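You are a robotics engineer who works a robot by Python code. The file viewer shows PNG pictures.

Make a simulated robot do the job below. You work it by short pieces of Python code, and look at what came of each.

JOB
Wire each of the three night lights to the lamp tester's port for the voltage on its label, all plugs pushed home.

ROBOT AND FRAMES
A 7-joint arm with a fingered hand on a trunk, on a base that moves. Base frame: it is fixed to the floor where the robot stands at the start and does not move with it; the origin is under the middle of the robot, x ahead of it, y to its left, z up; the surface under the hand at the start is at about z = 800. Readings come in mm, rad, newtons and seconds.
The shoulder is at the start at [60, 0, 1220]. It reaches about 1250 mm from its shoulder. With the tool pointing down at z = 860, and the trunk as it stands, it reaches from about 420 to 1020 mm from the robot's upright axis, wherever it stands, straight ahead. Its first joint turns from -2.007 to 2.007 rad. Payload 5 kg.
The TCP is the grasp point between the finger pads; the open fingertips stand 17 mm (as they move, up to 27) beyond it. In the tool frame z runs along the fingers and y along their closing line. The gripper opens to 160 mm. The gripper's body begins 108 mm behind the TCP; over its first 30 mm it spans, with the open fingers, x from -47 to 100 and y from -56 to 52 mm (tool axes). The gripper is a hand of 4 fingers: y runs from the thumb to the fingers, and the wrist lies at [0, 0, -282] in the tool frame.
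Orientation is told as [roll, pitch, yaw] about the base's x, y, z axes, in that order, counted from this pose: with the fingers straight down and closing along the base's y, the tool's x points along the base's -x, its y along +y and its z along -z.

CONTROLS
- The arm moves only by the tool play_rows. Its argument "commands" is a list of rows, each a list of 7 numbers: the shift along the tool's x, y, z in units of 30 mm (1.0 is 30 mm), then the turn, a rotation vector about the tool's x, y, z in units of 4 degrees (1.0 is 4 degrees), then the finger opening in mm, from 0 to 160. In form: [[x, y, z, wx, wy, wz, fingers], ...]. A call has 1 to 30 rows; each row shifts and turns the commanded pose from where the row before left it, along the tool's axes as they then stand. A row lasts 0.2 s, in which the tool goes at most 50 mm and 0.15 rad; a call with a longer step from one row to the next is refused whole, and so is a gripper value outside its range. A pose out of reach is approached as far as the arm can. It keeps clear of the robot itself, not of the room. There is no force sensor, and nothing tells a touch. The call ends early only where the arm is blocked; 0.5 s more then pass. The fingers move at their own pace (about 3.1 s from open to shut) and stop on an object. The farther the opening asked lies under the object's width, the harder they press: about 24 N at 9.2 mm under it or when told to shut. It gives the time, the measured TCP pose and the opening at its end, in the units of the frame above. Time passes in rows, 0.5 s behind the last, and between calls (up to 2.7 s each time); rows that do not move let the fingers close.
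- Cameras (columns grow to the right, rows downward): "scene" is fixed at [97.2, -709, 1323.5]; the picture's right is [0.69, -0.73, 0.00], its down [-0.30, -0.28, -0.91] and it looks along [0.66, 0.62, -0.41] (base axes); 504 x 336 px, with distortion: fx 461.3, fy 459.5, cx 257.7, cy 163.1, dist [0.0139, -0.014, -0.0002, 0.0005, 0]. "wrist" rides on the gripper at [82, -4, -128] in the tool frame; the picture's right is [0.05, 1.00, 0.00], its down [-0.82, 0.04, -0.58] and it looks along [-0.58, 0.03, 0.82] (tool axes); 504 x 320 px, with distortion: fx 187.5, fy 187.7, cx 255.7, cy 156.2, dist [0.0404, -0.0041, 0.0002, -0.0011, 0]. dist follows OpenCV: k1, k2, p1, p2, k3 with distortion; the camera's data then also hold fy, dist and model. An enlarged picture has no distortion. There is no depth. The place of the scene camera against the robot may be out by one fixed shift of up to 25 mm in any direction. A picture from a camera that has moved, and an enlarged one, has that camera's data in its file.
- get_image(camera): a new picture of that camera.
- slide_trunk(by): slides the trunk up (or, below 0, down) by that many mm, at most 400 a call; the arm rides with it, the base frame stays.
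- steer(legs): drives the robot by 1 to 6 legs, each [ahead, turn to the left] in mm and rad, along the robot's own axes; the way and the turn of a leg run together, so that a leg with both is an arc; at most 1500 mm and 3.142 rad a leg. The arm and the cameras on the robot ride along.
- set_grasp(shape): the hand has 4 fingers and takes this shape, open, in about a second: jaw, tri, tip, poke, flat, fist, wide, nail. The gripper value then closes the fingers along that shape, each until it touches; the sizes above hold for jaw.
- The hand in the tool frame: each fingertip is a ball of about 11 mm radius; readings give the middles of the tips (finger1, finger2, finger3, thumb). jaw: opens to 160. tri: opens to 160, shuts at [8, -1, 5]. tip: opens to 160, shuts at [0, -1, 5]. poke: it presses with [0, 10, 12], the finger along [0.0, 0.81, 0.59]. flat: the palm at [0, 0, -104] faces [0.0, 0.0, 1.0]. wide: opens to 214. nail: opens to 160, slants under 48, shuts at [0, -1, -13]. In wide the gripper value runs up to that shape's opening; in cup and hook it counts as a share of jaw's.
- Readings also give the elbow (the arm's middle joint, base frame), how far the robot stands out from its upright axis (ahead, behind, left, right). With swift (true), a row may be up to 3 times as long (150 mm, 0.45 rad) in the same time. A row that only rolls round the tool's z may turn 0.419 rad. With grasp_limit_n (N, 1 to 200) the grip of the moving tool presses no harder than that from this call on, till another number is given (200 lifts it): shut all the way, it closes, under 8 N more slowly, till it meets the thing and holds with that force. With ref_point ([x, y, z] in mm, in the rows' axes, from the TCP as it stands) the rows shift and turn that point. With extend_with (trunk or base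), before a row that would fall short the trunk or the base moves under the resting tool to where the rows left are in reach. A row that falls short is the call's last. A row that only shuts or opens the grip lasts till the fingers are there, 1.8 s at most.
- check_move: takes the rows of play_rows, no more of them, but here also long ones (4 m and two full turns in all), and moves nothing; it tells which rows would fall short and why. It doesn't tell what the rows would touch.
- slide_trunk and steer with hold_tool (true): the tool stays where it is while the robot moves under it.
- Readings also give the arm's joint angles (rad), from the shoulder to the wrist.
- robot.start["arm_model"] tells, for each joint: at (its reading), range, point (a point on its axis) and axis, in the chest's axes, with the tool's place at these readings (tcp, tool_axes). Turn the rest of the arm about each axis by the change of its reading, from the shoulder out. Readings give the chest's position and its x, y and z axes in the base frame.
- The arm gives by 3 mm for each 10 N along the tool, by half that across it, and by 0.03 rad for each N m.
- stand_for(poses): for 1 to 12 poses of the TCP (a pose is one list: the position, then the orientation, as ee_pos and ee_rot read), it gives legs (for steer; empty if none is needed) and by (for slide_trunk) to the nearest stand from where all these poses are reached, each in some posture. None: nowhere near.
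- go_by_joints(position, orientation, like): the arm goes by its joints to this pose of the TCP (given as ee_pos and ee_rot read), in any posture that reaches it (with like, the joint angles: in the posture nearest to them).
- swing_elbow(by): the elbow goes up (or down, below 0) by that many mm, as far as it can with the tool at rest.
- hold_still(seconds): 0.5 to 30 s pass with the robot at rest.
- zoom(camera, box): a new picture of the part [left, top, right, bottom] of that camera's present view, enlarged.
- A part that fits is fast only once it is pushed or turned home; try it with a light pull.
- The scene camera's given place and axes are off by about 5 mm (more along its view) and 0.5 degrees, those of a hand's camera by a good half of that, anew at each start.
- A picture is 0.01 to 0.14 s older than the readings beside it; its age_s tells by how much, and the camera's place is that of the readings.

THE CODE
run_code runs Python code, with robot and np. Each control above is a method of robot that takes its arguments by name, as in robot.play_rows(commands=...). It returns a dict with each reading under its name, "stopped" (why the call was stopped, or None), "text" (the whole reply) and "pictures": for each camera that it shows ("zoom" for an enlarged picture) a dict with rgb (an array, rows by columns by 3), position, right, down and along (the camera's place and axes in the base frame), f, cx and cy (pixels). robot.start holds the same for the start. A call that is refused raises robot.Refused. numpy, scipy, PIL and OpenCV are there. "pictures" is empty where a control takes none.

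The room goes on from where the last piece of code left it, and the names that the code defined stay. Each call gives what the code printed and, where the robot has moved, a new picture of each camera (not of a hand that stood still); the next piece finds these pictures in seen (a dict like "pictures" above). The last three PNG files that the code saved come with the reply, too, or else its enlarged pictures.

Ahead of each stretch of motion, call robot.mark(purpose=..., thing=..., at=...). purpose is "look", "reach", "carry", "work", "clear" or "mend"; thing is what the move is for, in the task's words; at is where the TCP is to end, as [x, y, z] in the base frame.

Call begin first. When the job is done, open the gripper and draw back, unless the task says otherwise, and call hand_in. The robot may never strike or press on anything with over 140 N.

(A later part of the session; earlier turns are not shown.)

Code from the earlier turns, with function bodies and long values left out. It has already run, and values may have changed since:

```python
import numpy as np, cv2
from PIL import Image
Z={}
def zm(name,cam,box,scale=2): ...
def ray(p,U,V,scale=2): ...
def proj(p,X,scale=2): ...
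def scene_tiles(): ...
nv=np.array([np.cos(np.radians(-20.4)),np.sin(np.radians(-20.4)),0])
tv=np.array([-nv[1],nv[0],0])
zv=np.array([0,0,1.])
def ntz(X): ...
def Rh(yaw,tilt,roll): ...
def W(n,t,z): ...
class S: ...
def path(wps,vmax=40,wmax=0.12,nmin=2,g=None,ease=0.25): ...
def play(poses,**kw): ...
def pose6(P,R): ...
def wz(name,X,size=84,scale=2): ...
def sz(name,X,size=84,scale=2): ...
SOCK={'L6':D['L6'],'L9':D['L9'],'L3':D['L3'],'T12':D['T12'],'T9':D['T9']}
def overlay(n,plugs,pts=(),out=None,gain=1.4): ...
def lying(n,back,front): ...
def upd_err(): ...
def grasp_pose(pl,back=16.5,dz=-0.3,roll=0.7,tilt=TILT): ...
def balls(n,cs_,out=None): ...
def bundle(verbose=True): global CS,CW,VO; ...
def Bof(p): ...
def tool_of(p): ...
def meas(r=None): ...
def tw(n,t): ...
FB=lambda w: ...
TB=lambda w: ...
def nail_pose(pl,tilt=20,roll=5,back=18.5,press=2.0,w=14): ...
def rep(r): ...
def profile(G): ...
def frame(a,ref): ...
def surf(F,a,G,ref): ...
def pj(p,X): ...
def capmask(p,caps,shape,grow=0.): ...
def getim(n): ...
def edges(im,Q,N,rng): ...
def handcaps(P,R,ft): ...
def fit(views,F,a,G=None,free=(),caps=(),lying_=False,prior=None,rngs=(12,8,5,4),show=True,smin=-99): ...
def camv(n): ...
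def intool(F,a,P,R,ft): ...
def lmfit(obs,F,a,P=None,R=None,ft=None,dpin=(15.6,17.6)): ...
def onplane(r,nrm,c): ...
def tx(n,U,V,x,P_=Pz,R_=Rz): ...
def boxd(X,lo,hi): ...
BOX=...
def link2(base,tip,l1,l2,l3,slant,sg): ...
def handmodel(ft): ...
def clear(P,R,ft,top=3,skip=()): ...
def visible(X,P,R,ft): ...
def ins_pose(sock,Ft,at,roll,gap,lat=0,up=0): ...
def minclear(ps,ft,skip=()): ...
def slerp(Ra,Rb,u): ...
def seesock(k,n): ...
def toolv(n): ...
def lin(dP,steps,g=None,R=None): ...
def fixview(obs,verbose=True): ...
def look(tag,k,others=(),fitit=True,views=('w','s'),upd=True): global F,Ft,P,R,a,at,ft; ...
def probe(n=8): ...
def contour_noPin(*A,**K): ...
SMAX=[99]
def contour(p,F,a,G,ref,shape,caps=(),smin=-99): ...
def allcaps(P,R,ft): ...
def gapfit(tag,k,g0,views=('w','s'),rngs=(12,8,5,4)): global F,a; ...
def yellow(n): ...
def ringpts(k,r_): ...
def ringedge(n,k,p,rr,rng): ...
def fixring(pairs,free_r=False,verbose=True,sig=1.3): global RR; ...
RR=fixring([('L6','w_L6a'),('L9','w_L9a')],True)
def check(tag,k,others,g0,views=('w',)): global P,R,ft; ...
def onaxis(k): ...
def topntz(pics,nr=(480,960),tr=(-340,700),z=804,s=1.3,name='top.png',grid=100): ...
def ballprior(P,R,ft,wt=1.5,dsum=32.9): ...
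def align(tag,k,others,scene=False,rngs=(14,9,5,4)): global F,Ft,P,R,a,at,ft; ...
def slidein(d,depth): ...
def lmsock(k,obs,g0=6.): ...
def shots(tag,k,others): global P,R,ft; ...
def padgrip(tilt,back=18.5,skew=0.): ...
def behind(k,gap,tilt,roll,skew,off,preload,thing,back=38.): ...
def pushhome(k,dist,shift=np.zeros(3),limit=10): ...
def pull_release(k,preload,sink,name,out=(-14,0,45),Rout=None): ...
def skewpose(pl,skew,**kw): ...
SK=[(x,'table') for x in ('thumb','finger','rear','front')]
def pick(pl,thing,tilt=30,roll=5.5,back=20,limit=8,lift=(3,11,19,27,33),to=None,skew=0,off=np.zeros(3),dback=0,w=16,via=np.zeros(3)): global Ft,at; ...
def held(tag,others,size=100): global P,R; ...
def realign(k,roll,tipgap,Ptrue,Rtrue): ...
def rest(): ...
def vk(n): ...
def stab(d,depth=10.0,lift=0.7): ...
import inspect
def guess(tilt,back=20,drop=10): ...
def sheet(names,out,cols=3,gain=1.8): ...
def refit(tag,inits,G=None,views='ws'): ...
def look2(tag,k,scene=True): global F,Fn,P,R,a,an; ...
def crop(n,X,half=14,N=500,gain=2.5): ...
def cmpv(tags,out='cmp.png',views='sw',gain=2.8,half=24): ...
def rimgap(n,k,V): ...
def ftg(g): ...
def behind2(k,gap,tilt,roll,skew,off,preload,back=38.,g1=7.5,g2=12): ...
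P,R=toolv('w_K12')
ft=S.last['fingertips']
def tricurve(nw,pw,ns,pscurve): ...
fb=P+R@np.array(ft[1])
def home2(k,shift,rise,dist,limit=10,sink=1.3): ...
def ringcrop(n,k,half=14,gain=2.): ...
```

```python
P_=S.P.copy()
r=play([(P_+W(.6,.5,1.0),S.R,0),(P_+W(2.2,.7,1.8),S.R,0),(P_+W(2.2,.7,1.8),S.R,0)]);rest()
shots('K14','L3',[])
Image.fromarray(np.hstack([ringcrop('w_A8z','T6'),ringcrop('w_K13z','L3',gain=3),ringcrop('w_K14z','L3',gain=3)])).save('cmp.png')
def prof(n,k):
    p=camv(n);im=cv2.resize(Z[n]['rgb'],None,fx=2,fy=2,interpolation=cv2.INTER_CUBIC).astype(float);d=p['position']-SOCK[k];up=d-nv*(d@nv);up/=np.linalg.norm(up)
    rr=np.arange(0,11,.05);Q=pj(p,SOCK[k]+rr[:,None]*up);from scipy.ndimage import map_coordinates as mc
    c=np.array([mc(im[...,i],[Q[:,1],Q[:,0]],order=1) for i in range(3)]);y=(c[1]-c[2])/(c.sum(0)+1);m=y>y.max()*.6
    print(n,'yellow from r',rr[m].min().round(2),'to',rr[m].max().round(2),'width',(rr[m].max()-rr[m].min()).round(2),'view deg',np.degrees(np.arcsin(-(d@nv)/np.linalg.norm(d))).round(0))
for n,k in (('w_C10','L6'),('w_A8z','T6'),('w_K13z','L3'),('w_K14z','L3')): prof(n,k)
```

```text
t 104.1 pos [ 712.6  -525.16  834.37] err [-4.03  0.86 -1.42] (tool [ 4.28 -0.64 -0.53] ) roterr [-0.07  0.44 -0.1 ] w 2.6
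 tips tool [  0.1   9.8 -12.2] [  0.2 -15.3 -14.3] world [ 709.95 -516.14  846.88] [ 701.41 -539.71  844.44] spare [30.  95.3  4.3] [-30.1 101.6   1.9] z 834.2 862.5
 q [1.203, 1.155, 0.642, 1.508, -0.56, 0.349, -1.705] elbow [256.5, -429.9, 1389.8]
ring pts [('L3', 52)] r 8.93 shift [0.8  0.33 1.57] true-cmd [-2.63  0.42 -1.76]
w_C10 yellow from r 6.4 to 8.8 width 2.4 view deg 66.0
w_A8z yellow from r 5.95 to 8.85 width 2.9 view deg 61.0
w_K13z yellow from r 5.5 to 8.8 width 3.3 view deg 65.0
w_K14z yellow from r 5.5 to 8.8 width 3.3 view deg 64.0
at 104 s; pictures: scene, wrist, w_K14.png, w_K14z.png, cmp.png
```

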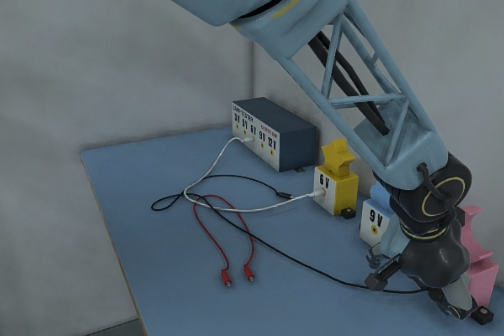

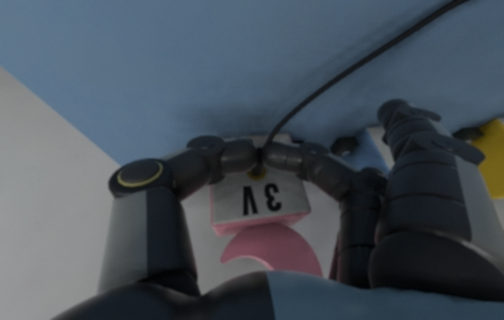

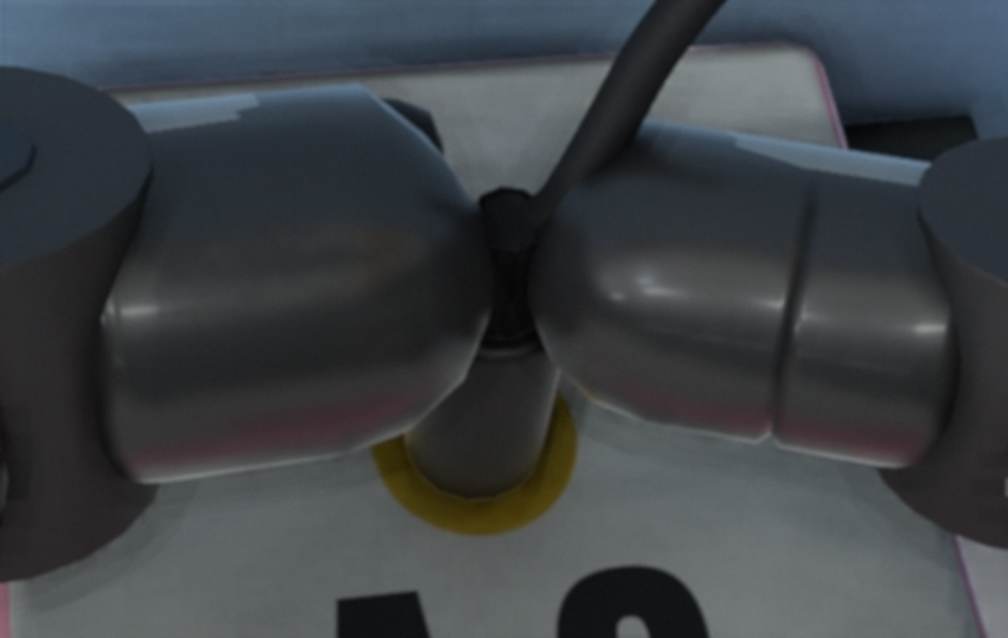

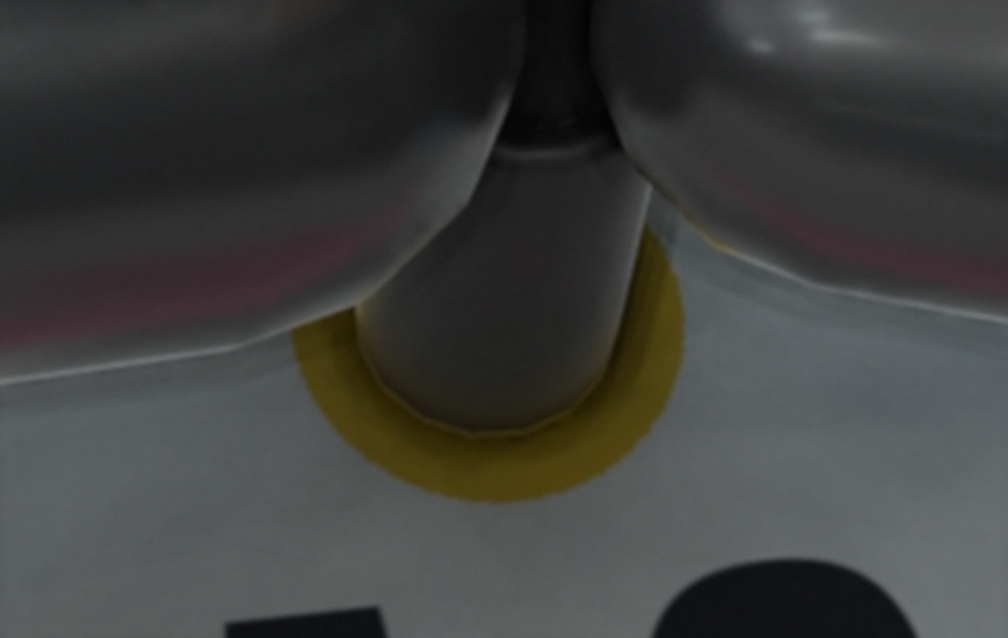

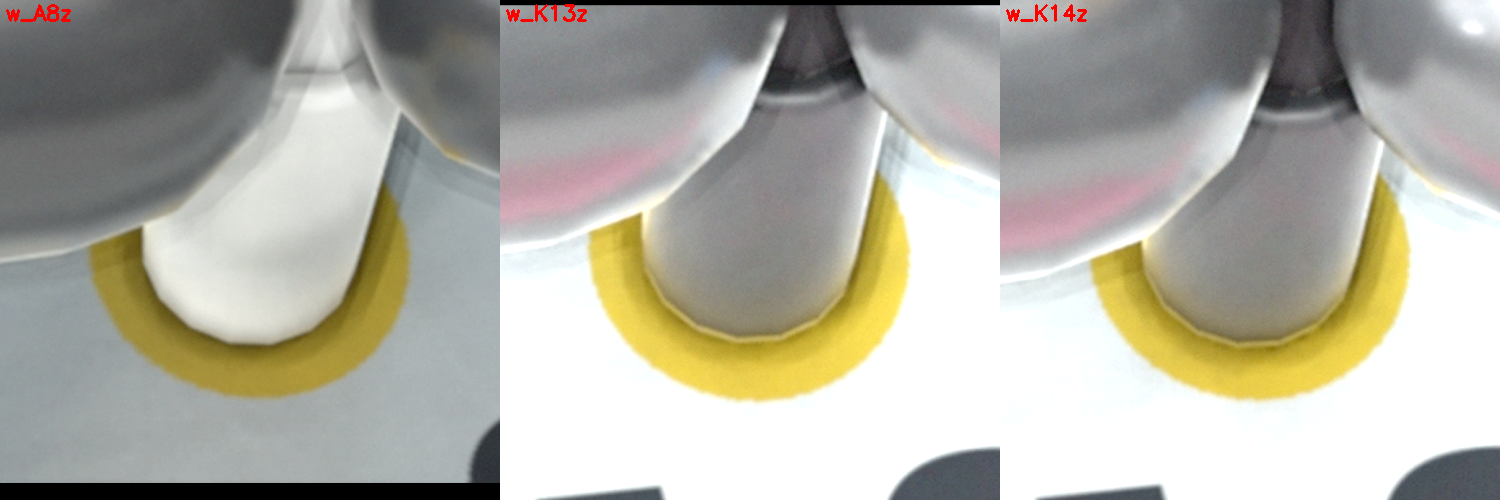

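```python
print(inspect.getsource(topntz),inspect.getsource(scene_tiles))
sz('s_M0',W(825,172,807),size=50)
im=topntz(scene_tiles())
zm('s_mid2','scene',[140,130,340,263])
```

```text
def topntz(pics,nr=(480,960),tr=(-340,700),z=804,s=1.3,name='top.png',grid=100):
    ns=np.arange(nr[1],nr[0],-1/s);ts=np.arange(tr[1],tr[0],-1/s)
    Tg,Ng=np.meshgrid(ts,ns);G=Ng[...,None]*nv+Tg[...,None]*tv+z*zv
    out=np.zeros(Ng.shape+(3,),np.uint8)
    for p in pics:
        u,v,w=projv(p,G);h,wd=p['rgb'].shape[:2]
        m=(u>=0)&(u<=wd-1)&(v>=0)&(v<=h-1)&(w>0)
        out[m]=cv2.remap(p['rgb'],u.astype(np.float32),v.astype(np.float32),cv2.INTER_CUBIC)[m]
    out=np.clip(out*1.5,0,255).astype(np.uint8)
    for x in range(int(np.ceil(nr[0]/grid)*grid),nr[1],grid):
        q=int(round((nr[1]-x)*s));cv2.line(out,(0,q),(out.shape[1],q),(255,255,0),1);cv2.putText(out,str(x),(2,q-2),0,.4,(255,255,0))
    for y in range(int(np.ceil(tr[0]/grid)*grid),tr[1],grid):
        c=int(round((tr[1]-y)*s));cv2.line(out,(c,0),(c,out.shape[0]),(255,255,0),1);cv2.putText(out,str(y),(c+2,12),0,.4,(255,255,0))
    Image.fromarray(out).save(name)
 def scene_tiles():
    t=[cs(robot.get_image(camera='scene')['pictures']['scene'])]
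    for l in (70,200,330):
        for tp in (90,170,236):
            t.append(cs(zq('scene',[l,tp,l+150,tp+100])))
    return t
at 104 s; pictures: s_M0.png, top.png, s_mid2.png
```

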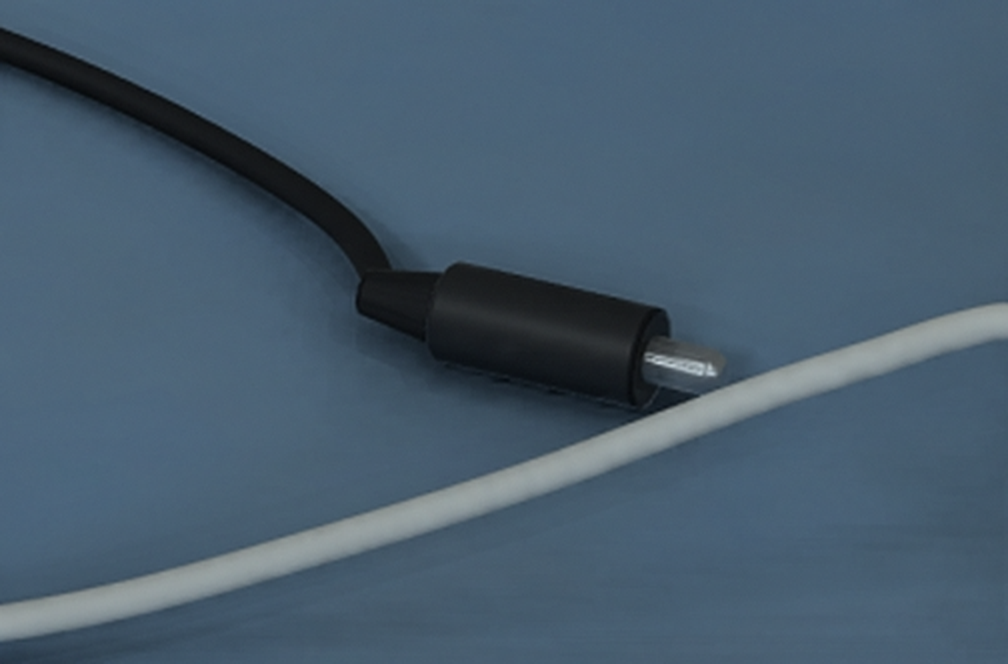

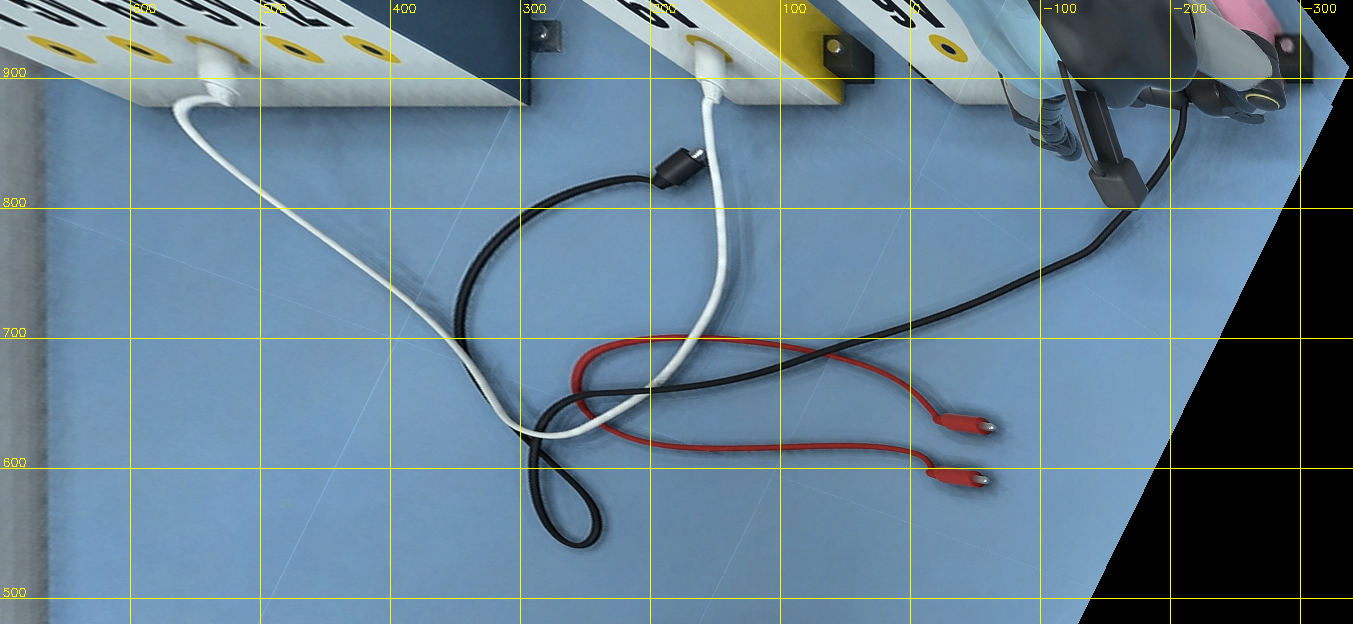

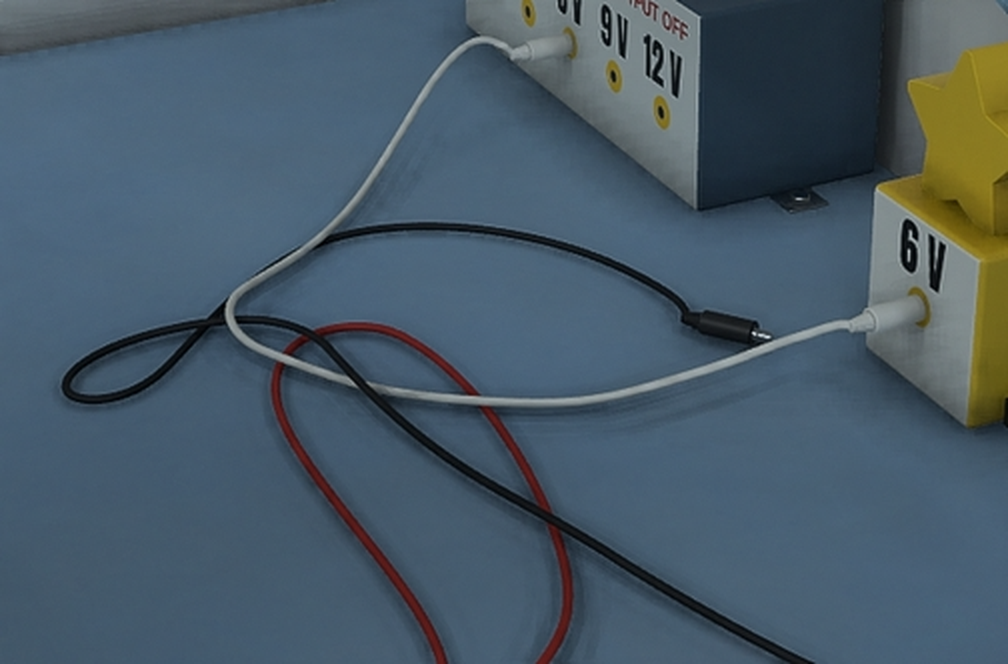

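```python
pl=lying('s_M0',(445,312),(650,357));SMAX[0]=99
F,a,_=fit(['s_M0'],pl[0],pl[1],lying_=True);K1=(F,a);print(ntz(F),ntz(a))
BOX['plugL3']=([843,-251.5,837],[880,-239.5,849]);BOX['Tlug']=([905,268,800],[940,296,808])
for tilt in (24,30):
  for roll in (4,6):
    for skew in (-8,0):
        Pd,Rd=skewpose(K1,skew,tilt=tilt,roll=roll,back=20,press=2)
        print(tilt,roll,skew,clear(Pd,Rd,ftg(16),4,SK[:2]),'|',clear(Pd,Rd,ftg(0),3,SK))
print()
for it in (5,8,11,15,20):
    th=np.radians(it);at_=np.array([-np.cos(th),0,np.sin(th)]);Ft_=np.array([0,-1.5,-1.5])+at_*17
    for roll in (0,10,20,30,40,48):
        Pq,Rq=ins_pose(SOCK['T3'],Ft_,at_,roll,4.0)
        print(it,roll,clear(Pq,Rq,ftg(-8),2),clear(Pq-nv*2,Rq,ftg(7),2))
```

```text
len 25.4 yaw -71.7 mid [ 836.57 -128.24  807.  ] [828.81 171.41 807.  ]
fit med res 0.45 F [ 840.55 -140.52  806.98] yaw -73.6 pitch 0.2 {}
[836.81 161.29 806.98] [ 0.6 -0.8  0. ]
24 4 -8 [(-5.9, 'rear', 'Tlug'), (-0.1, 'rear', 'table'), (19.4, 'rear', 'tester'), (24.2, 'front', 'table')] | [(4.9, 'rear', 'Tlug'), (29.7, 'rear', 'tester'), (32.2, 'front', 'L6lug')]
24 4 0 [(-6.9, 'rear', 'Tlug'), (-0.1, 'rear', 'table'), (7.6, 'rear', 'tester'), (24.2, 'front', 'table')] | [(-0.2, 'rear', 'Tlug'), (21.6, 'rear', 'tester'), (40.9, 'front', 'Tlug')]
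24 6 -8 [(-1.6, 'rear', 'Tlug'), (4.6, 'rear', 'table'), (19.9, 'rear', 'tester'), (28.9, 'front', 'table')] | [(4.9, 'rear', 'Tlug'), (30.0, 'rear', 'tester'), (32.4, 'front', 'L6lug')]
24 6 0 [(-2.2, 'rear', 'Tlug'), (4.6, 'rear', 'table'), (7.8, 'rear', 'tester'), (28.9, 'front', 'table')] | [(-0.4, 'rear', 'Tlug'), (21.9, 'rear', 'tester'), (42.7, 'front', 'Tlug')]
30 4 -8 [(-7.1, 'rear', 'Tlug'), (-3.1, 'rear', 'table'), (18.5, 'rear', 'tester'), (26.8, 'front', 'table')] | [(6.2, 'rear', 'Tlug'), (29.6, 'rear', 'tester'), (32.9, 'front', 'L6lug')]
30 4 0 [(-9.9, 'rear', 'Tlug'), (-3.1, 'rear', 'table'), (8.3, 'rear', 'tester'), (26.8, 'front', 'table')] | [(0.0, 'rear', 'Tlug'), (21.5, 'rear', 'tester'), (41.8, 'front', 'Tlug')]
30 6 -8 [(-3.9, 'rear', 'Tlug'), (1.6, 'rear', 'table'), (18.9, 'rear', 'tester'), (31.5, 'front', 'table')] | [(6.2, 'rear', 'Tlug'), (29.9, 'rear', 'tester'), (33.4, 'front', 'L6lug')]
30 6 0 [(-5.2, 'rear', 'Tlug'), (1.6, 'rear', 'table'), (8.5, 'rear', 'tester'), (31.5, 'front', 'table')] | [(-0.7, 'rear', 'Tlug'), (21.8, 'rear', 'tester'), (43.8, 'front', 'Tlug')]

5 0 [(7.3, 'thumb', 'tester'), (8.9, 'finger', 'tester')] [(-4.2, 'front', 'wallL'), (-4.2, 'rear', 'wallL')]
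5 10 [(3.2, 'front', 'tester'), (7.3, 'thumb', 'tester')] [(-1.5, 'rear', 'wallL'), (-0.6, 'front', 'wallL')]
5 20 [(-0.9, 'front', 'tester'), (7.3, 'thumb', 'tester')] [(4.7, 'rear', 'wallL'), (6.5, 'front', 'wallL')]
5 30 [(-2.0, 'front', 'tester'), (2.0, 'palm', 'tester')] [(2.0, 'palm', 'tester'), (6.1, 'thumb', 'plugT6')]
5 40 [(-15.9, 'palm', 'tester'), (-1.4, 'front', 'tester')] [(-14.1, 'palm', 'tester'), (4.2, 'thumb', 'plugT6')]
5 48 [(-16.1, 'palm', 'tester'), (-0.4, 'front', 'tester')] [(-14.1, 'palm', 'tester'), (1.1, 'thumb', 'plugT6')]
8 0 [(8.5, 'thumb', 'tester'), (9.6, 'front', 'tester')] [(-4.2, 'front', 'wallL'), (-4.2, 'rear', 'wallL')]
8 10 [(3.3, 'front', 'tester'), (8.5, 'thumb', 'tester')] [(-1.8, 'rear', 'wallL'), (-0.3, 'front', 'wallL')]
8 20 [(0.1, 'front', 'tester'), (8.5, 'thumb', 'tester')] [(4.2, 'rear', 'wallL'), (7.0, 'front', 'wallL')]
8 30 [(-1.4, 'front', 'tester'), (3.1, 'palm', 'tester')] [(3.3, 'palm', 'tester'), (6.2, 'thumb', 'plugT6')]
8 40 [(-10.1, 'palm', 'tester'), (-0.8, 'front', 'tester')] [(-8.1, 'palm', 'tester'), (4.4, 'thumb', 'plugT6')]
8 48 [(-10.1, 'palm', 'tester'), (0.5, 'front', 'tester')] [(-8.1, 'palm', 'tester'), (1.2, 'thumb', 'plugT6')]
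11 0 [(9.4, 'thumb', 'tester'), (10.7, 'finger', 'tester')] [(-4.2, 'front', 'wallL'), (-4.2, 'rear', 'wallL')]
11 10 [(3.6, 'front', 'tester'), (9.4, 'thumb', 'tester')] [(-2.1, 'rear', 'wallL'), (-0.1, 'front', 'wallL')]
11 20 [(0.9, 'front', 'tester'), (9.4, 'thumb', 'tester')] [(3.6, 'rear', 'wallL'), (7.5, 'front', 'wallL')]
11 30 [(-0.8, 'front', 'tester'), (5.2, 'palm', 'tester')] [(6.1, 'palm', 'tester'), (6.3, 'thumb', 'plugT6')]
11 40 [(-3.9, 'palm', 'tester'), (-0.7, 'front', 'tester')] [(-1.9, 'palm', 'tester'), (4.7, 'thumb', 'plugT6')]
11 48 [(-3.9, 'palm', 'tester'), (1.4, 'front', 'tester')] [(-1.9, 'palm', 'tester'), (1.5, 'thumb', 'plugT6')]
15 0 [(10.7, 'thumb', 'tester'), (11.8, 'finger', 'tester')] [(-4.2, 'front', 'wallL'), (-4.2, 'rear', 'wallL')]
15 10 [(4.8, 'front', 'tester'), (10.7, 'thumb', 'tester')] [(-2.5, 'rear', 'wallL'), (0.2, 'front', 'wallL')]
15 20 [(2.4, 'front', 'tester'), (10.7, 'thumb', 'tester')] [(2.9, 'rear', 'wallL'), (8.2, 'front', 'wallL')]
15 30 [(0.2, 'front', 'tester'), (7.8, 'thumb', 'plugT6')] [(6.5, 'thumb', 'plugT6'), (11.6, 'rear', 'wallL')]
15 40 [(-0.5, 'front', 'tester'), (4.3, 'palm', 'tester')] [(5.2, 'thumb', 'plugT6'), (6.3, 'palm', 'tester')]
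15 48 [(2.6, 'front', 'tester'), (3.3, 'thumb', 'plugT6')] [(3.4, 'thumb', 'plugT6'), (6.3, 'palm', 'tester')]
20 0 [(12.1, 'thumb', 'tester'), (13.2, 'finger', 'tester')] [(-4.2, 'front', 'wallL'), (-4.2, 'rear', 'wallL')]
20 10 [(7.5, 'front', 'tester'), (12.1, 'thumb', 'tester')] [(-2.9, 'rear', 'wallL'), (0.6, 'front', 'wallL')]
20 20 [(4.3, 'front', 'tester'), (12.1, 'thumb', 'tester')] [(2.0, 'rear', 'wallL'), (9.0, 'front', 'wallL')]
20 30 [(1.3, 'front', 'tester'), (8.3, 'thumb', 'plugT6')] [(7.4, 'thumb', 'plugT6'), (10.3, 'rear', 'wallL')]
20 40 [(0.1, 'front', 'tester'), (7.4, 'thumb', 'plugT6')] [(6.5, 'thumb', 'plugT6'), (14.1, 'thumb', 'tester')]
20 48 [(3.5, 'front', 'tester'), (7.0, 'thumb', 'plugT6')] [(7.7, 'thumb', 'plugT6'), (9.1, 'thumb', 'table')]
at 104 s; pictures: s_M0_f.png
```

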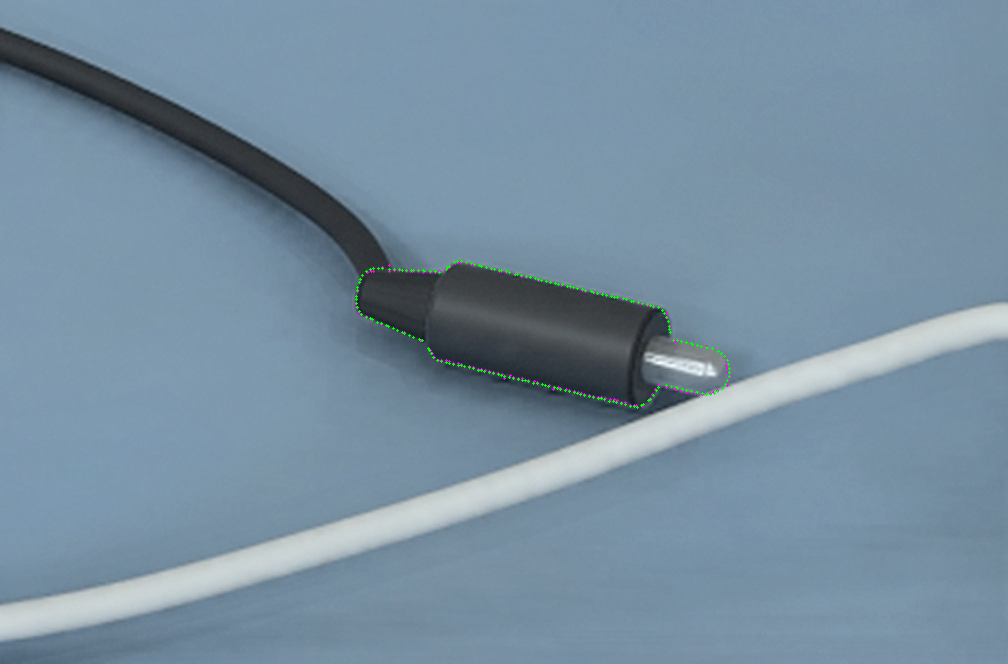

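```python
BOX['Tlug']=([920,267,800],[945,296,807])
off=W(1.5,1.2,0.3)
Pd,Rd=skewpose(K1,0,tilt=25,roll=6,back=20,press=2.5)
print(ntz(Pd),clear(Pd,Rd,ftg(16),4,SK[:2]),clear(Pd,Rd,ftg(0),3,SK))
S0=(S.P.copy(),S.R.copy());S.P=S.P-nv*7.7-zv*2.2;Pa=S.P.copy()
wps=[(Pa-S.R[:,2]*16+nv*2,S.R),(W(805,-190,885),Rh(-20,25,7)),(W(790,70,888),Rh(-30,25,6)),(Pd-off+W(-4,-3,48),Rh(-68,25,6)),(Pd-off+zv*24,Rd)]
go=path(wps,vmax=42,wmax=0.13,g=16);S.P,S.R=S0
for p,R_,g in go: print(ntz(p+off).round(0),clear(p+off,R_,ftg(g),2,(('thumb','plugL3'),('finger','plugL3'))))
```

```text
[828.56 173.43 801.57] [(3.6, 'rear', 'table'), (5.8, 'rear', 'Tlug'), (7.9, 'rear', 'tester'), (28.8, 'front', 'table')] [(13.2, 'rear', 'Tlug'), (21.9, 'rear', 'tester'), (42.1, 'front', 'Tlug')]
[ 848. -243.  838.] [(6.6, 'front', 'L9'), (22.3, 'front', 'L9fig')]
[ 844. -245.  849.] [(14.0, 'front', 'L9'), (26.5, 'front', 'L9fig')]
[ 834. -237.  864.] [(27.9, 'front', 'L9'), (34.8, 'front', 'L9fig')]
[ 820. -217.  878.] [(43.8, 'front', 'L9'), (46.7, 'front', 'L9fig')]
[ 805. -185.  885.] [(56.6, 'front', 'L9'), (58.9, 'front', 'L9fig')]
[ 795. -146.  886.] [(63.3, 'front', 'L9'), (66.5, 'front', 'L9fig')]
[ 789. -106.  887.] [(74.9, 'front', 'L6'), (77.3, 'front', 'L6fig')]
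[786. -66. 888.] [(66.4, 'front', 'L6'), (70.4, 'front', 'L6fig')]
[785. -26. 888.] [(65.1, 'front', 'L6'), (68.8, 'front', 'L6fig')]
[786.  14. 888.] [(61.8, 'front', 'L6'), (64.8, 'front', 'L6fig')]
[789.  54. 888.] [(65.1, 'front', 'L6fig'), (65.2, 'front', 'L6')]
[795.  93. 887.] [(60.0, 'finger', 'plugL6'), (64.1, 'thumb', 'plugL6')]
[802. 119. 883.] [(57.2, 'thumb', 'plugL6'), (60.4, 'finger', 'plugL6')]
[807. 137. 877.] [(43.7, 'rear', 'tester'), (49.4, 'front', 'tester')]
[813. 152. 870.] [(20.8, 'rear', 'tester'), (44.0, 'front', 'tester')]
[818. 163. 861.] [(6.5, 'rear', 'tester'), (43.6, 'front', 'tester')]
[823. 169. 853.] [(5.0, 'rear', 'tester'), (45.9, 'front', 'tester')]
[826. 172. 841.] [(6.2, 'rear', 'tester'), (37.4, 'thumb', 'table')]
[828. 173. 829.] [(7.4, 'rear', 'tester'), (25.6, 'thumb', 'table')]
[829. 173. 826.] [(7.9, 'rear', 'tester'), (21.7, 'thumb', 'table')]
at 104 s; pictures: none, as the robot has not moved
```

```python
def pull(k,preload,sink,name,dt=0.):
    robot.mark(purpose='work',thing='light pull on the '+name,at=[float(v) for v in S.P-nv*(preload+2.4)])
    P1=S.P-nv*preload-zv*sink+tv*dt
    ps=[((S.P+P1)/2,S.R,0),(P1,S.R,0),(P1,S.R,0),(P1-nv*1.2,S.R,0),(P1-nv*2.4,S.R,0),(P1-nv*2.4,S.R,0)]
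    return play(ps,grasp_limit_n=4)
r=pull('L3',5.6,2.2,'black plug in the 3 V lamp');rest()
shots('K15','L3',[]);prof('w_K15z','L3')
Image.fromarray(np.hstack([ringcrop('w_K13z','L3',gain=3),ringcrop('w_K14z','L3',gain=3),ringcrop('w_K15z','L3',gain=3)])).save('cmp.png')
```

```text
t 105.8 pos [ 711.25 -523.07  834.14] err [2.11 0.16 0.56] (tool [-1.96  0.87  0.47] ) roterr [-0.19  0.25  0.11] w 3.2
 tips tool [  0.6  11.2 -11.9] [  0.  -15.6 -13.9] world [ 708.65 -512.54  846.39] [ 700.33 -537.98  843.89] spare [ 30.8 103.5   0. ] [-30.  110.1  -2.7] z 838.7 867.8
 q [1.204, 1.152, 0.641, 1.518, -0.562, 0.337, -1.703] elbow [253.1, -432.3, 1393.7]
ring pts [('L3', 54)] r 8.93 shift [0.51 0.25 2.05] true-cmd [ 3.77  1.69 -0.13]
w_K15z yellow from r 5.5 to 8.8 width 3.3 view deg 65.0
at 106 s; pictures: scene, wrist, w_K15.png, w_K15z.png, cmp.png
```

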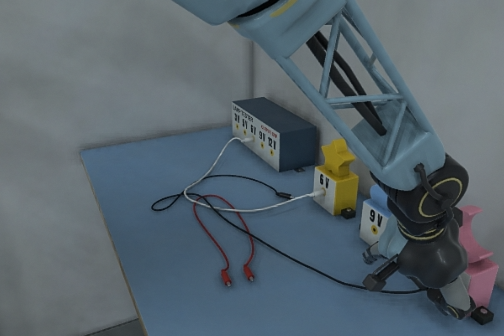

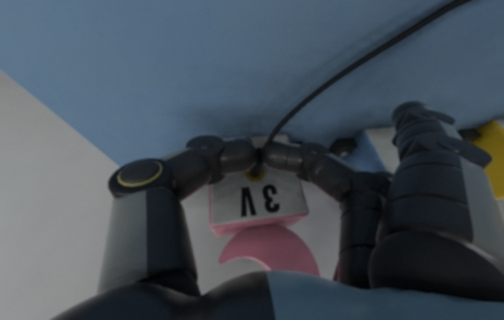

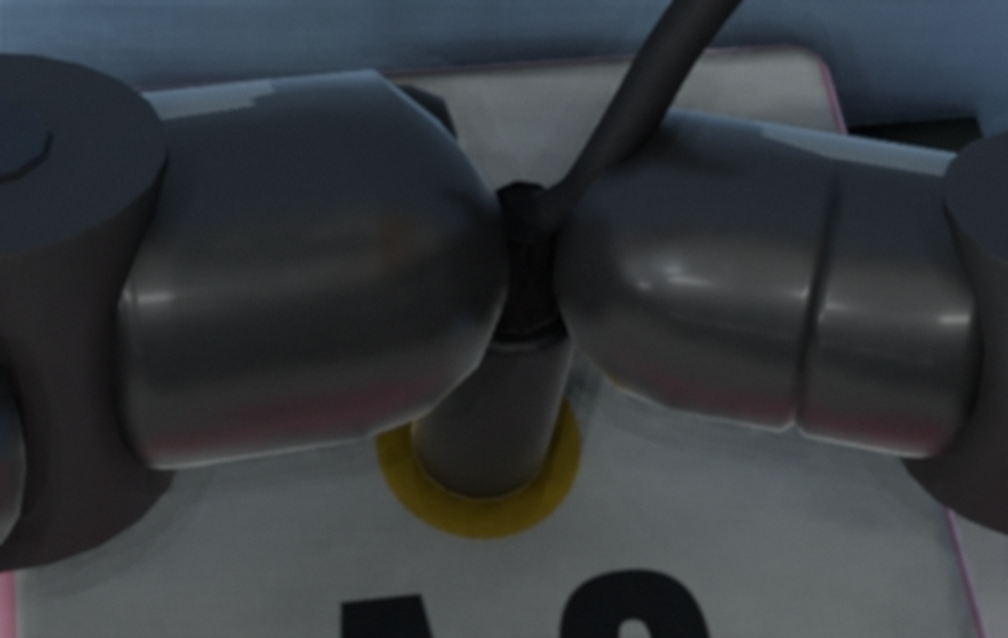

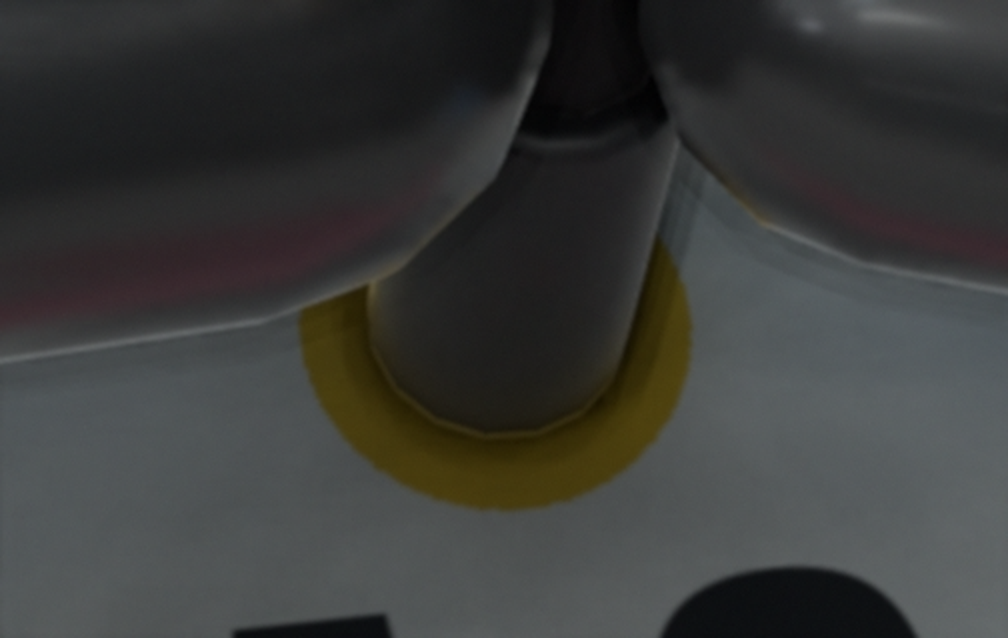

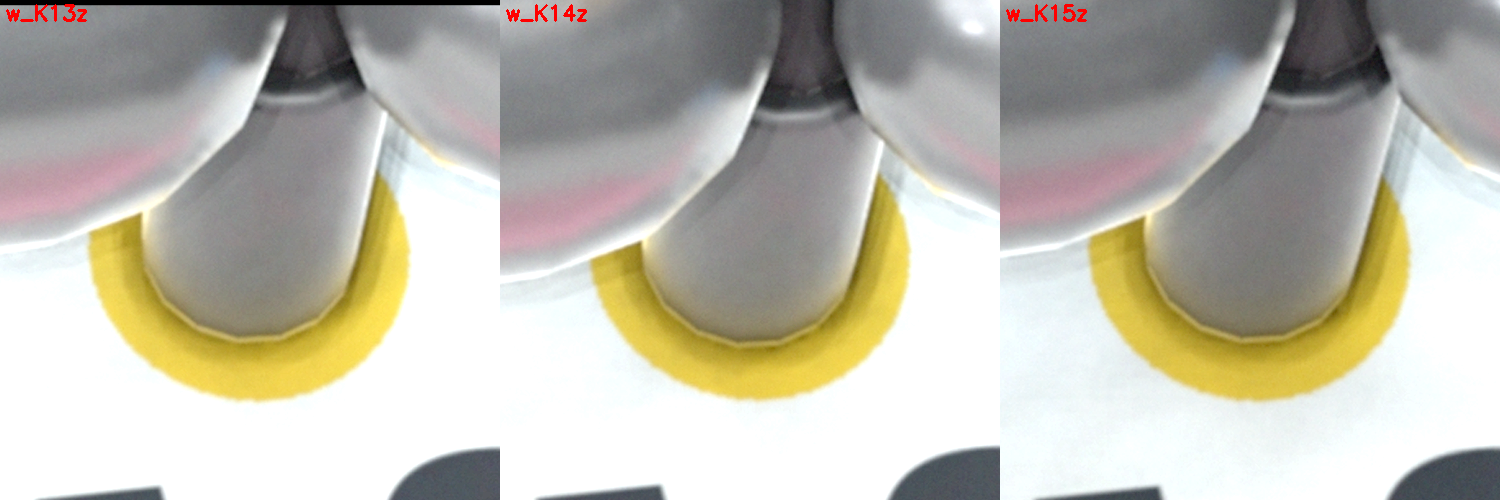

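```python
Pa=S.P.copy();Ra=S.R.copy()
robot.mark(purpose='clear',thing='black plug in the 3 V lamp',at=[float(v) for v in Pa+zv*30])
ps=[(Pa+nv*1.0,Ra,14),(Pa+nv*2.0,Ra,14),(Pa+W(3.5,0,5),Ra,14),(Pa+W(3,0,15),Ra,14)];S.P=ps[-1][0]
wps=[(Pa+W(-6,4,36),Ra),(W(805,-180,886),Rh(-20,25,7)),(W(790,70,888),Rh(-32,25,6)),(Pd-off+W(-8,-10,48),Rh(-72,25,6)),(Pd-off+zv*24,Rd)]
go=path(wps,vmax=42,wmax=0.13,g=16,ease=0.18);S.P=Pa
sk=(('thumb','plugL3'),('finger','plugL3'))
cl=[clear(p+off,R_,ftg(g),1,sk)[0] for p,R_,g in ps+go];print(cl)
if min(cl)[0]>2.5:
    play(ps+go[:3]);robot.mark(purpose='reach',thing='other black plug',at=[float(v) for v in Pd])
    r=play(go[3:]);rest()
    wz('w_M1',K1[0]-K1[1]*14,size=84);wz('w_M1L6',SOCK['L6']);sz('s_M1',K1[0]-K1[1]*14,size=50)
    overlay('w_M1',[K1],gain=2);sz('s_L3home',SOCK['L3']-nv*8,size=44)
```

```text
[(4.4, 'front', 'L9'), (3.5, 'front', 'L9'), (2.2, 'front', 'L9'), (6.4, 'front', 'L9'), (12.6, 'front', 'L9'), (28.5, 'front', 'L9fig'), (44.0, 'front', 'L9fig'), (56.8, 'front', 'L9'), (65.0, 'front', 'L9'), (70.6, 'front', 'L6'), (65.2, 'front', 'L6'), (62.9, 'front', 'L6'), (58.9, 'front', 'L6'), (63.6, 'finger', 'plugL6'), (58.8, 'finger', 'plugL6'), (57.3, 'finger', 'plugL6'), (52.5, 'rear', 'tester'), (38.0, 'rear', 'tester'), (28.6, 'rear', 'tester'), (16.2, 'rear', 'tester'), (9.9, 'rear', 'tester'), (7.9, 'rear', 'tester')]
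at 106 s; pictures: none, as the robot has not moved
```

```python
ps=[(Pa+nv*1.0,Ra,12),(Pa+nv*2.0,Ra,12),(Pa+W(3,0,5),Ra,12.5),(Pa+W(2.5,0,15),Ra,13),(Pa+W(-1,1,26),Ra,14)]
print([clear(p+off,R_,ftg(g),1,sk)[0] for p,R_,g in ps])
play(ps)
robot.mark(purpose='reach',thing='other black plug',at=[float(v) for v in Pd])
go=path([(W(808,-180,884),Rh(-20,25,7))]+wps[2:],vmax=42,wmax=0.13,g=16,ease=0.18)
print(min(clear(p+off,R_,ftg(g),1,sk)[0] for p,R_,g in go))
r=play(go);rest()
wz('w_M1L6',SOCK['L6']);wz('w_M1',K1[0]-K1[1]*14,size=84);sz('s_M1',K1[0]-K1[1]*14,size=50)
sz('s_L3home',SOCK['L3']-nv*8,size=44);overlay('w_M1',[K1],gain=2)
```

```text
[(4.6, 'front', 'L9'), (3.7, 'front', 'L9'), (2.8, 'front', 'L9'), (6.3, 'front', 'L9'), (16.5, 'front', 'L9')]
t 107.7 pos [ 708.78 -520.44  858.67] err [ 0.24  1.5  -0.92] (tool [0.7  1.33 0.96] ) roterr [-0.15  0.23  0.14] w 13.7
 tips tool [  0.   16.9 -10.9] [  0.2 -19.9 -14.8] world [ 708.81 -504.75  871.24] [ 696.03 -539.36  868.38] spare [ 29.9 125.7 -14.6] [-30.8 125.3 -15.3] z 880.4 906.6
 q [1.216, 1.112, 0.656, 1.543, -0.553, 0.354, -1.698] elbow [242.0, -426.2, 1408.2]
(7.9, 'rear', 'tester')
t 111.8 pos [ 837.09 -124.99  824.1 ] err [ 1.87  1.87 -1.16] (tool [1.7  2.21 0.75] ) roterr [ 0.07  0.1  -0.04] w 14.5
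 tips tool [  0.   18.4 -11.4] [ -0.5 -21.5 -14.2] world [ 852.07 -115.2   836.29] [ 813.75 -126.6   834.9 ] spare [ 29.9 125.7 -14.6] [-30.8 125.3 -15.3] z 837.7 863.8
 q [-0.349, 1.094, -0.55, 1.609, 0.234, 0.323, -0.379] elbow [499.8, 135.3, 1418.1]
at 112 s; pictures: scene, wrist, s_M1.png, s_L3home.png, w_M1_o.png
```

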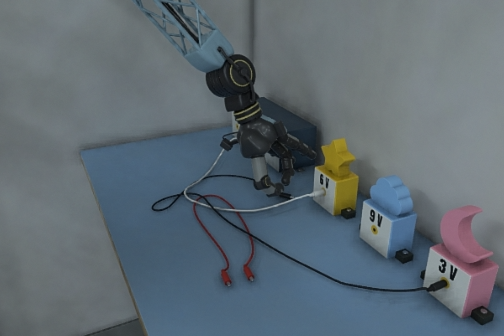

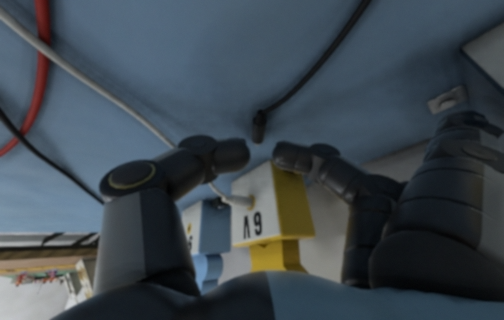

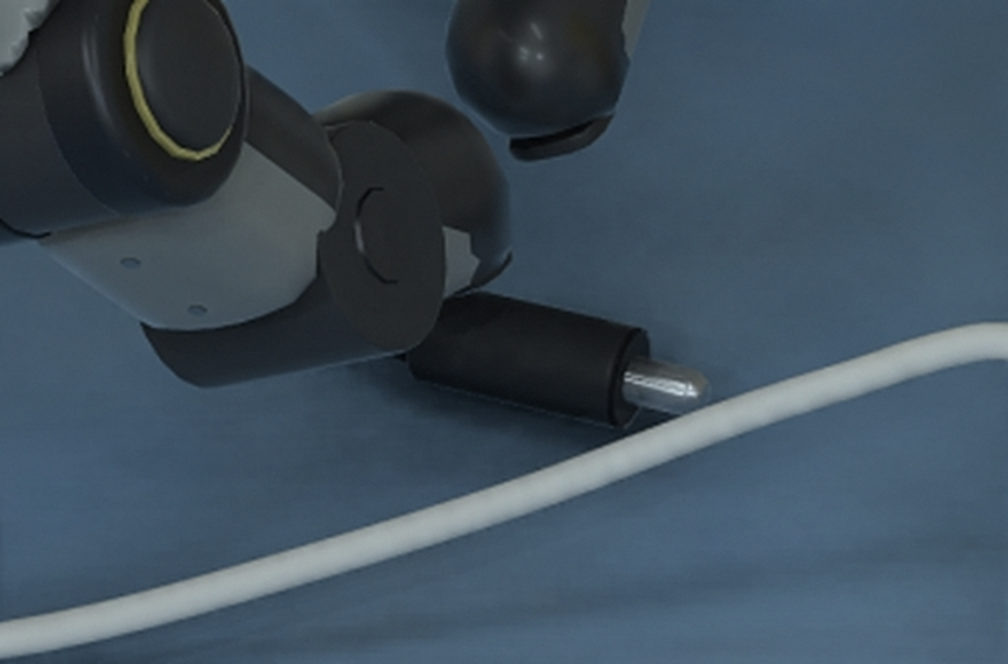

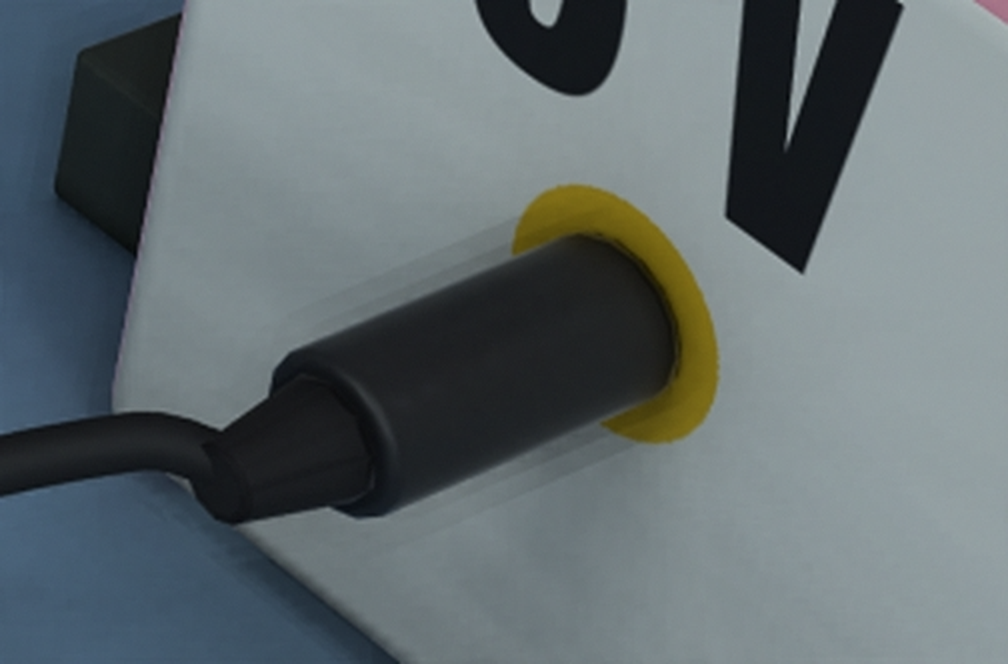

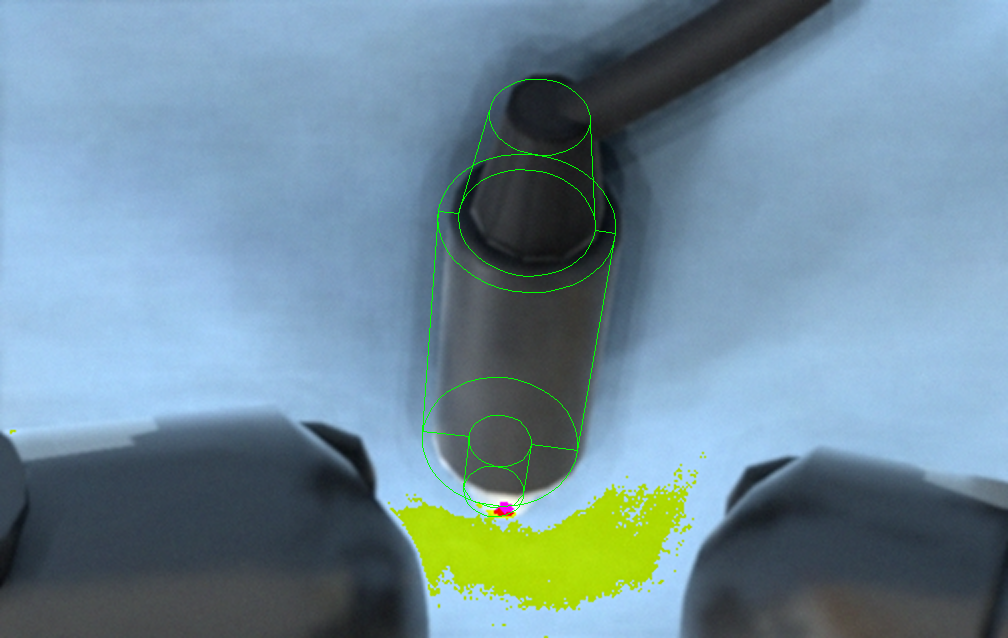

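```python
def guess(tilt,back=19,drop=12):
    th=np.radians(tilt-drop);at=np.array([-np.cos(th),0.0,np.sin(th)]);return np.array([0.,-1.4,-1.6])+at*(back-1.5),at
off=W(0.8,1.9,-0.5);Pc=Pd-off
Ft,at=guess(25)
Pq,Rq=ins_pose(SOCK['T3'],Ft,at,13,9.4+17)
S0=(S.P.copy(),S.R.copy());S.P=Pc+zv*19;S.R=Rd
o2=W(0.5,1.3,0.3)
go=path([(Pc+W(-6,2,52),Rh(-68,24,6)),(W(790,290,900),Rh(-36,20,8)),(W(788,450,900),Rh(-22,15,11)),(Pq-o2+W(-14,-10,22),Rq),(Pq-o2,Rq)],vmax=30,wmax=0.11,g=0,ease=0.2);S.P,S.R=S0
cl=[clear(p+o2,R_,ftg(0),1)[0] for p,R_,g in go];print(cl,len(go))
if min(cl)[0]>3:
    r=play(path([(Pc+zv*14,Rd),(Pc,Rd)],vmax=10,wmax=0.07,g=16)+[(Pc,Rd,16),(Pc,Rd,0)],grasp_limit_n=8)
    robot.mark(purpose='carry',thing='black plug to the tester 3 V port',at=[float(v) for v in Pq])
    if 4<r['gripper_width']<12:
        r=play([(Pc+zv*h,Rd,0) for h in (3,11,19)]+go);rest()
        held('M2',['T3','T5','T9'])
```

```text
[(13.0, 'rear', 'table'), (21.6, 'rear', 'tester'), (17.3, 'rear', 'tester'), (4.9, 'rear', 'tester'), (10.7, 'rear', 'tester'), (-6.7, 'front', 'tester'), (2.9, 'front', 'tester'), (17.8, 'front', 'tester'), (30.6, 'front', 'tester'), (39.7, 'front', 'tester'), (46.0, 'front', 'tester'), (50.2, 'front', 'tester'), (52.2, 'front', 'tester'), (51.9, 'front', 'tester'), (48.1, 'front', 'tester'), (41.3, 'front', 'tester'), (36.1, 'rear', 'wallL'), (19.0, 'rear', 'wallL'), (11.3, 'rear', 'wallL'), (8.2, 'rear', 'wallL'), (7.3, 'rear', 'wallL')] 21
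at 112 s; pictures: none, as the robot has not moved
```

```python
S0=(S.P.copy(),S.R.copy());S.P=Pc+zv*19;S.R=Rd
go=path([(Pc+W(-18,0,52),Rh(-66,24,6)),(W(778,250,893),Rh(-38,21,8)),(W(780,440,900),Rh(-22,15,11)),(Pq-o2+W(-14,-12,22),Rq),(Pq-o2,Rq)],vmax=30,wmax=0.11,g=0,ease=0.2);S.P,S.R=S0
cl=[clear(p+o2,R_,ftg(0),1)[0] for p,R_,g in go];print(cl,len(go))
if min(cl)[0]>5:
    r=play(path([(Pc+zv*14,Rd),(Pc,Rd)],vmax=10,wmax=0.07,g=16)+[(Pc,Rd,16),(Pc,Rd,0)],grasp_limit_n=8)
    robot.mark(purpose='carry',thing='black plug to the tester 3 V port',at=[float(v) for v in Pq])
    if 3<r['gripper_width']<12:
        r=play([(Pc+zv*h,Rd,0) for h in (3,11,19)]+go);rest()
        held('M2',['T3','T5','T9'])
```

```text
[(12.5, 'rear', 'table'), (21.3, 'rear', 'table'), (20.0, 'rear', 'tester'), (16.5, 'rear', 'tester'), (23.2, 'rear', 'tester'), (5.5, 'front', 'tester'), (10.5, 'front', 'tester'), (29.4, 'front', 'tester'), (44.6, 'front', 'tester'), (53.4, 'front', 'tester'), (58.6, 'front', 'tester'), (61.3, 'front', 'tester'), (62.1, 'front', 'tester'), (61.1, 'front', 'tester'), (58.0, 'front', 'tester'), (51.1, 'front', 'tester'), (42.2, 'front', 'tester'), (36.1, 'rear', 'wallL'), (19.8, 'rear', 'wallL'), (11.9, 'rear', 'wallL'), (8.3, 'rear', 'wallL'), (7.3, 'rear', 'wallL')] 22
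t 114.1 pos [ 836.75 -125.66  803.82] err [1.12 2.11 1.75] (tool [ 0.85  1.88 -2.12] ) roterr [0.1  0.01 0.18] w 5.0
 tips tool [ -0.2  12.2 -12.2] [  0.  -15.9 -14. ] world [ 845.67 -117.58  816.19] [ 818.63 -125.29  814.78] spare [ 29.6 115.3  -8.2] [-30.2 114.7  -5.8] z 810.9 833.7
 q [-0.339, 1.127, -0.536, 1.592, 0.237, 0.304, -0.374] elbow [506.9, 134.3, 1401.6]
t 119.6 pos [975.65 230.83 842.17] err [-0.07  1.92  0.75] (tool [ 0.64  1.89 -0.5 ] ) roterr [-0.19  0.44 -0.02] w 0.0
 tips tool [  0.6   6.1 -12.8] [  0.7 -11.  -14.7] world [973.61 235.05 855.57] [967.15 219.23 853.61] spare [30.5 96.2  3.6] [-30.6  95.8   4.5] z 853.3 865.4
 q [-0.169, 1.182, 0.119, 1.087, -0.075, 0.569, -0.934] elbow [528.5, 84.6, 1369.3]
ring pts [('T3', 90), ('T5', 29), ('T9', 90)] r 8.93 shift [-0.8  -0.08  0.65] true-cmd [-0.34  1.42  0.11]
at 120 s; pictures: scene, wrist, s_M2.png, w_M2_o.png, s_M2_o.png
```

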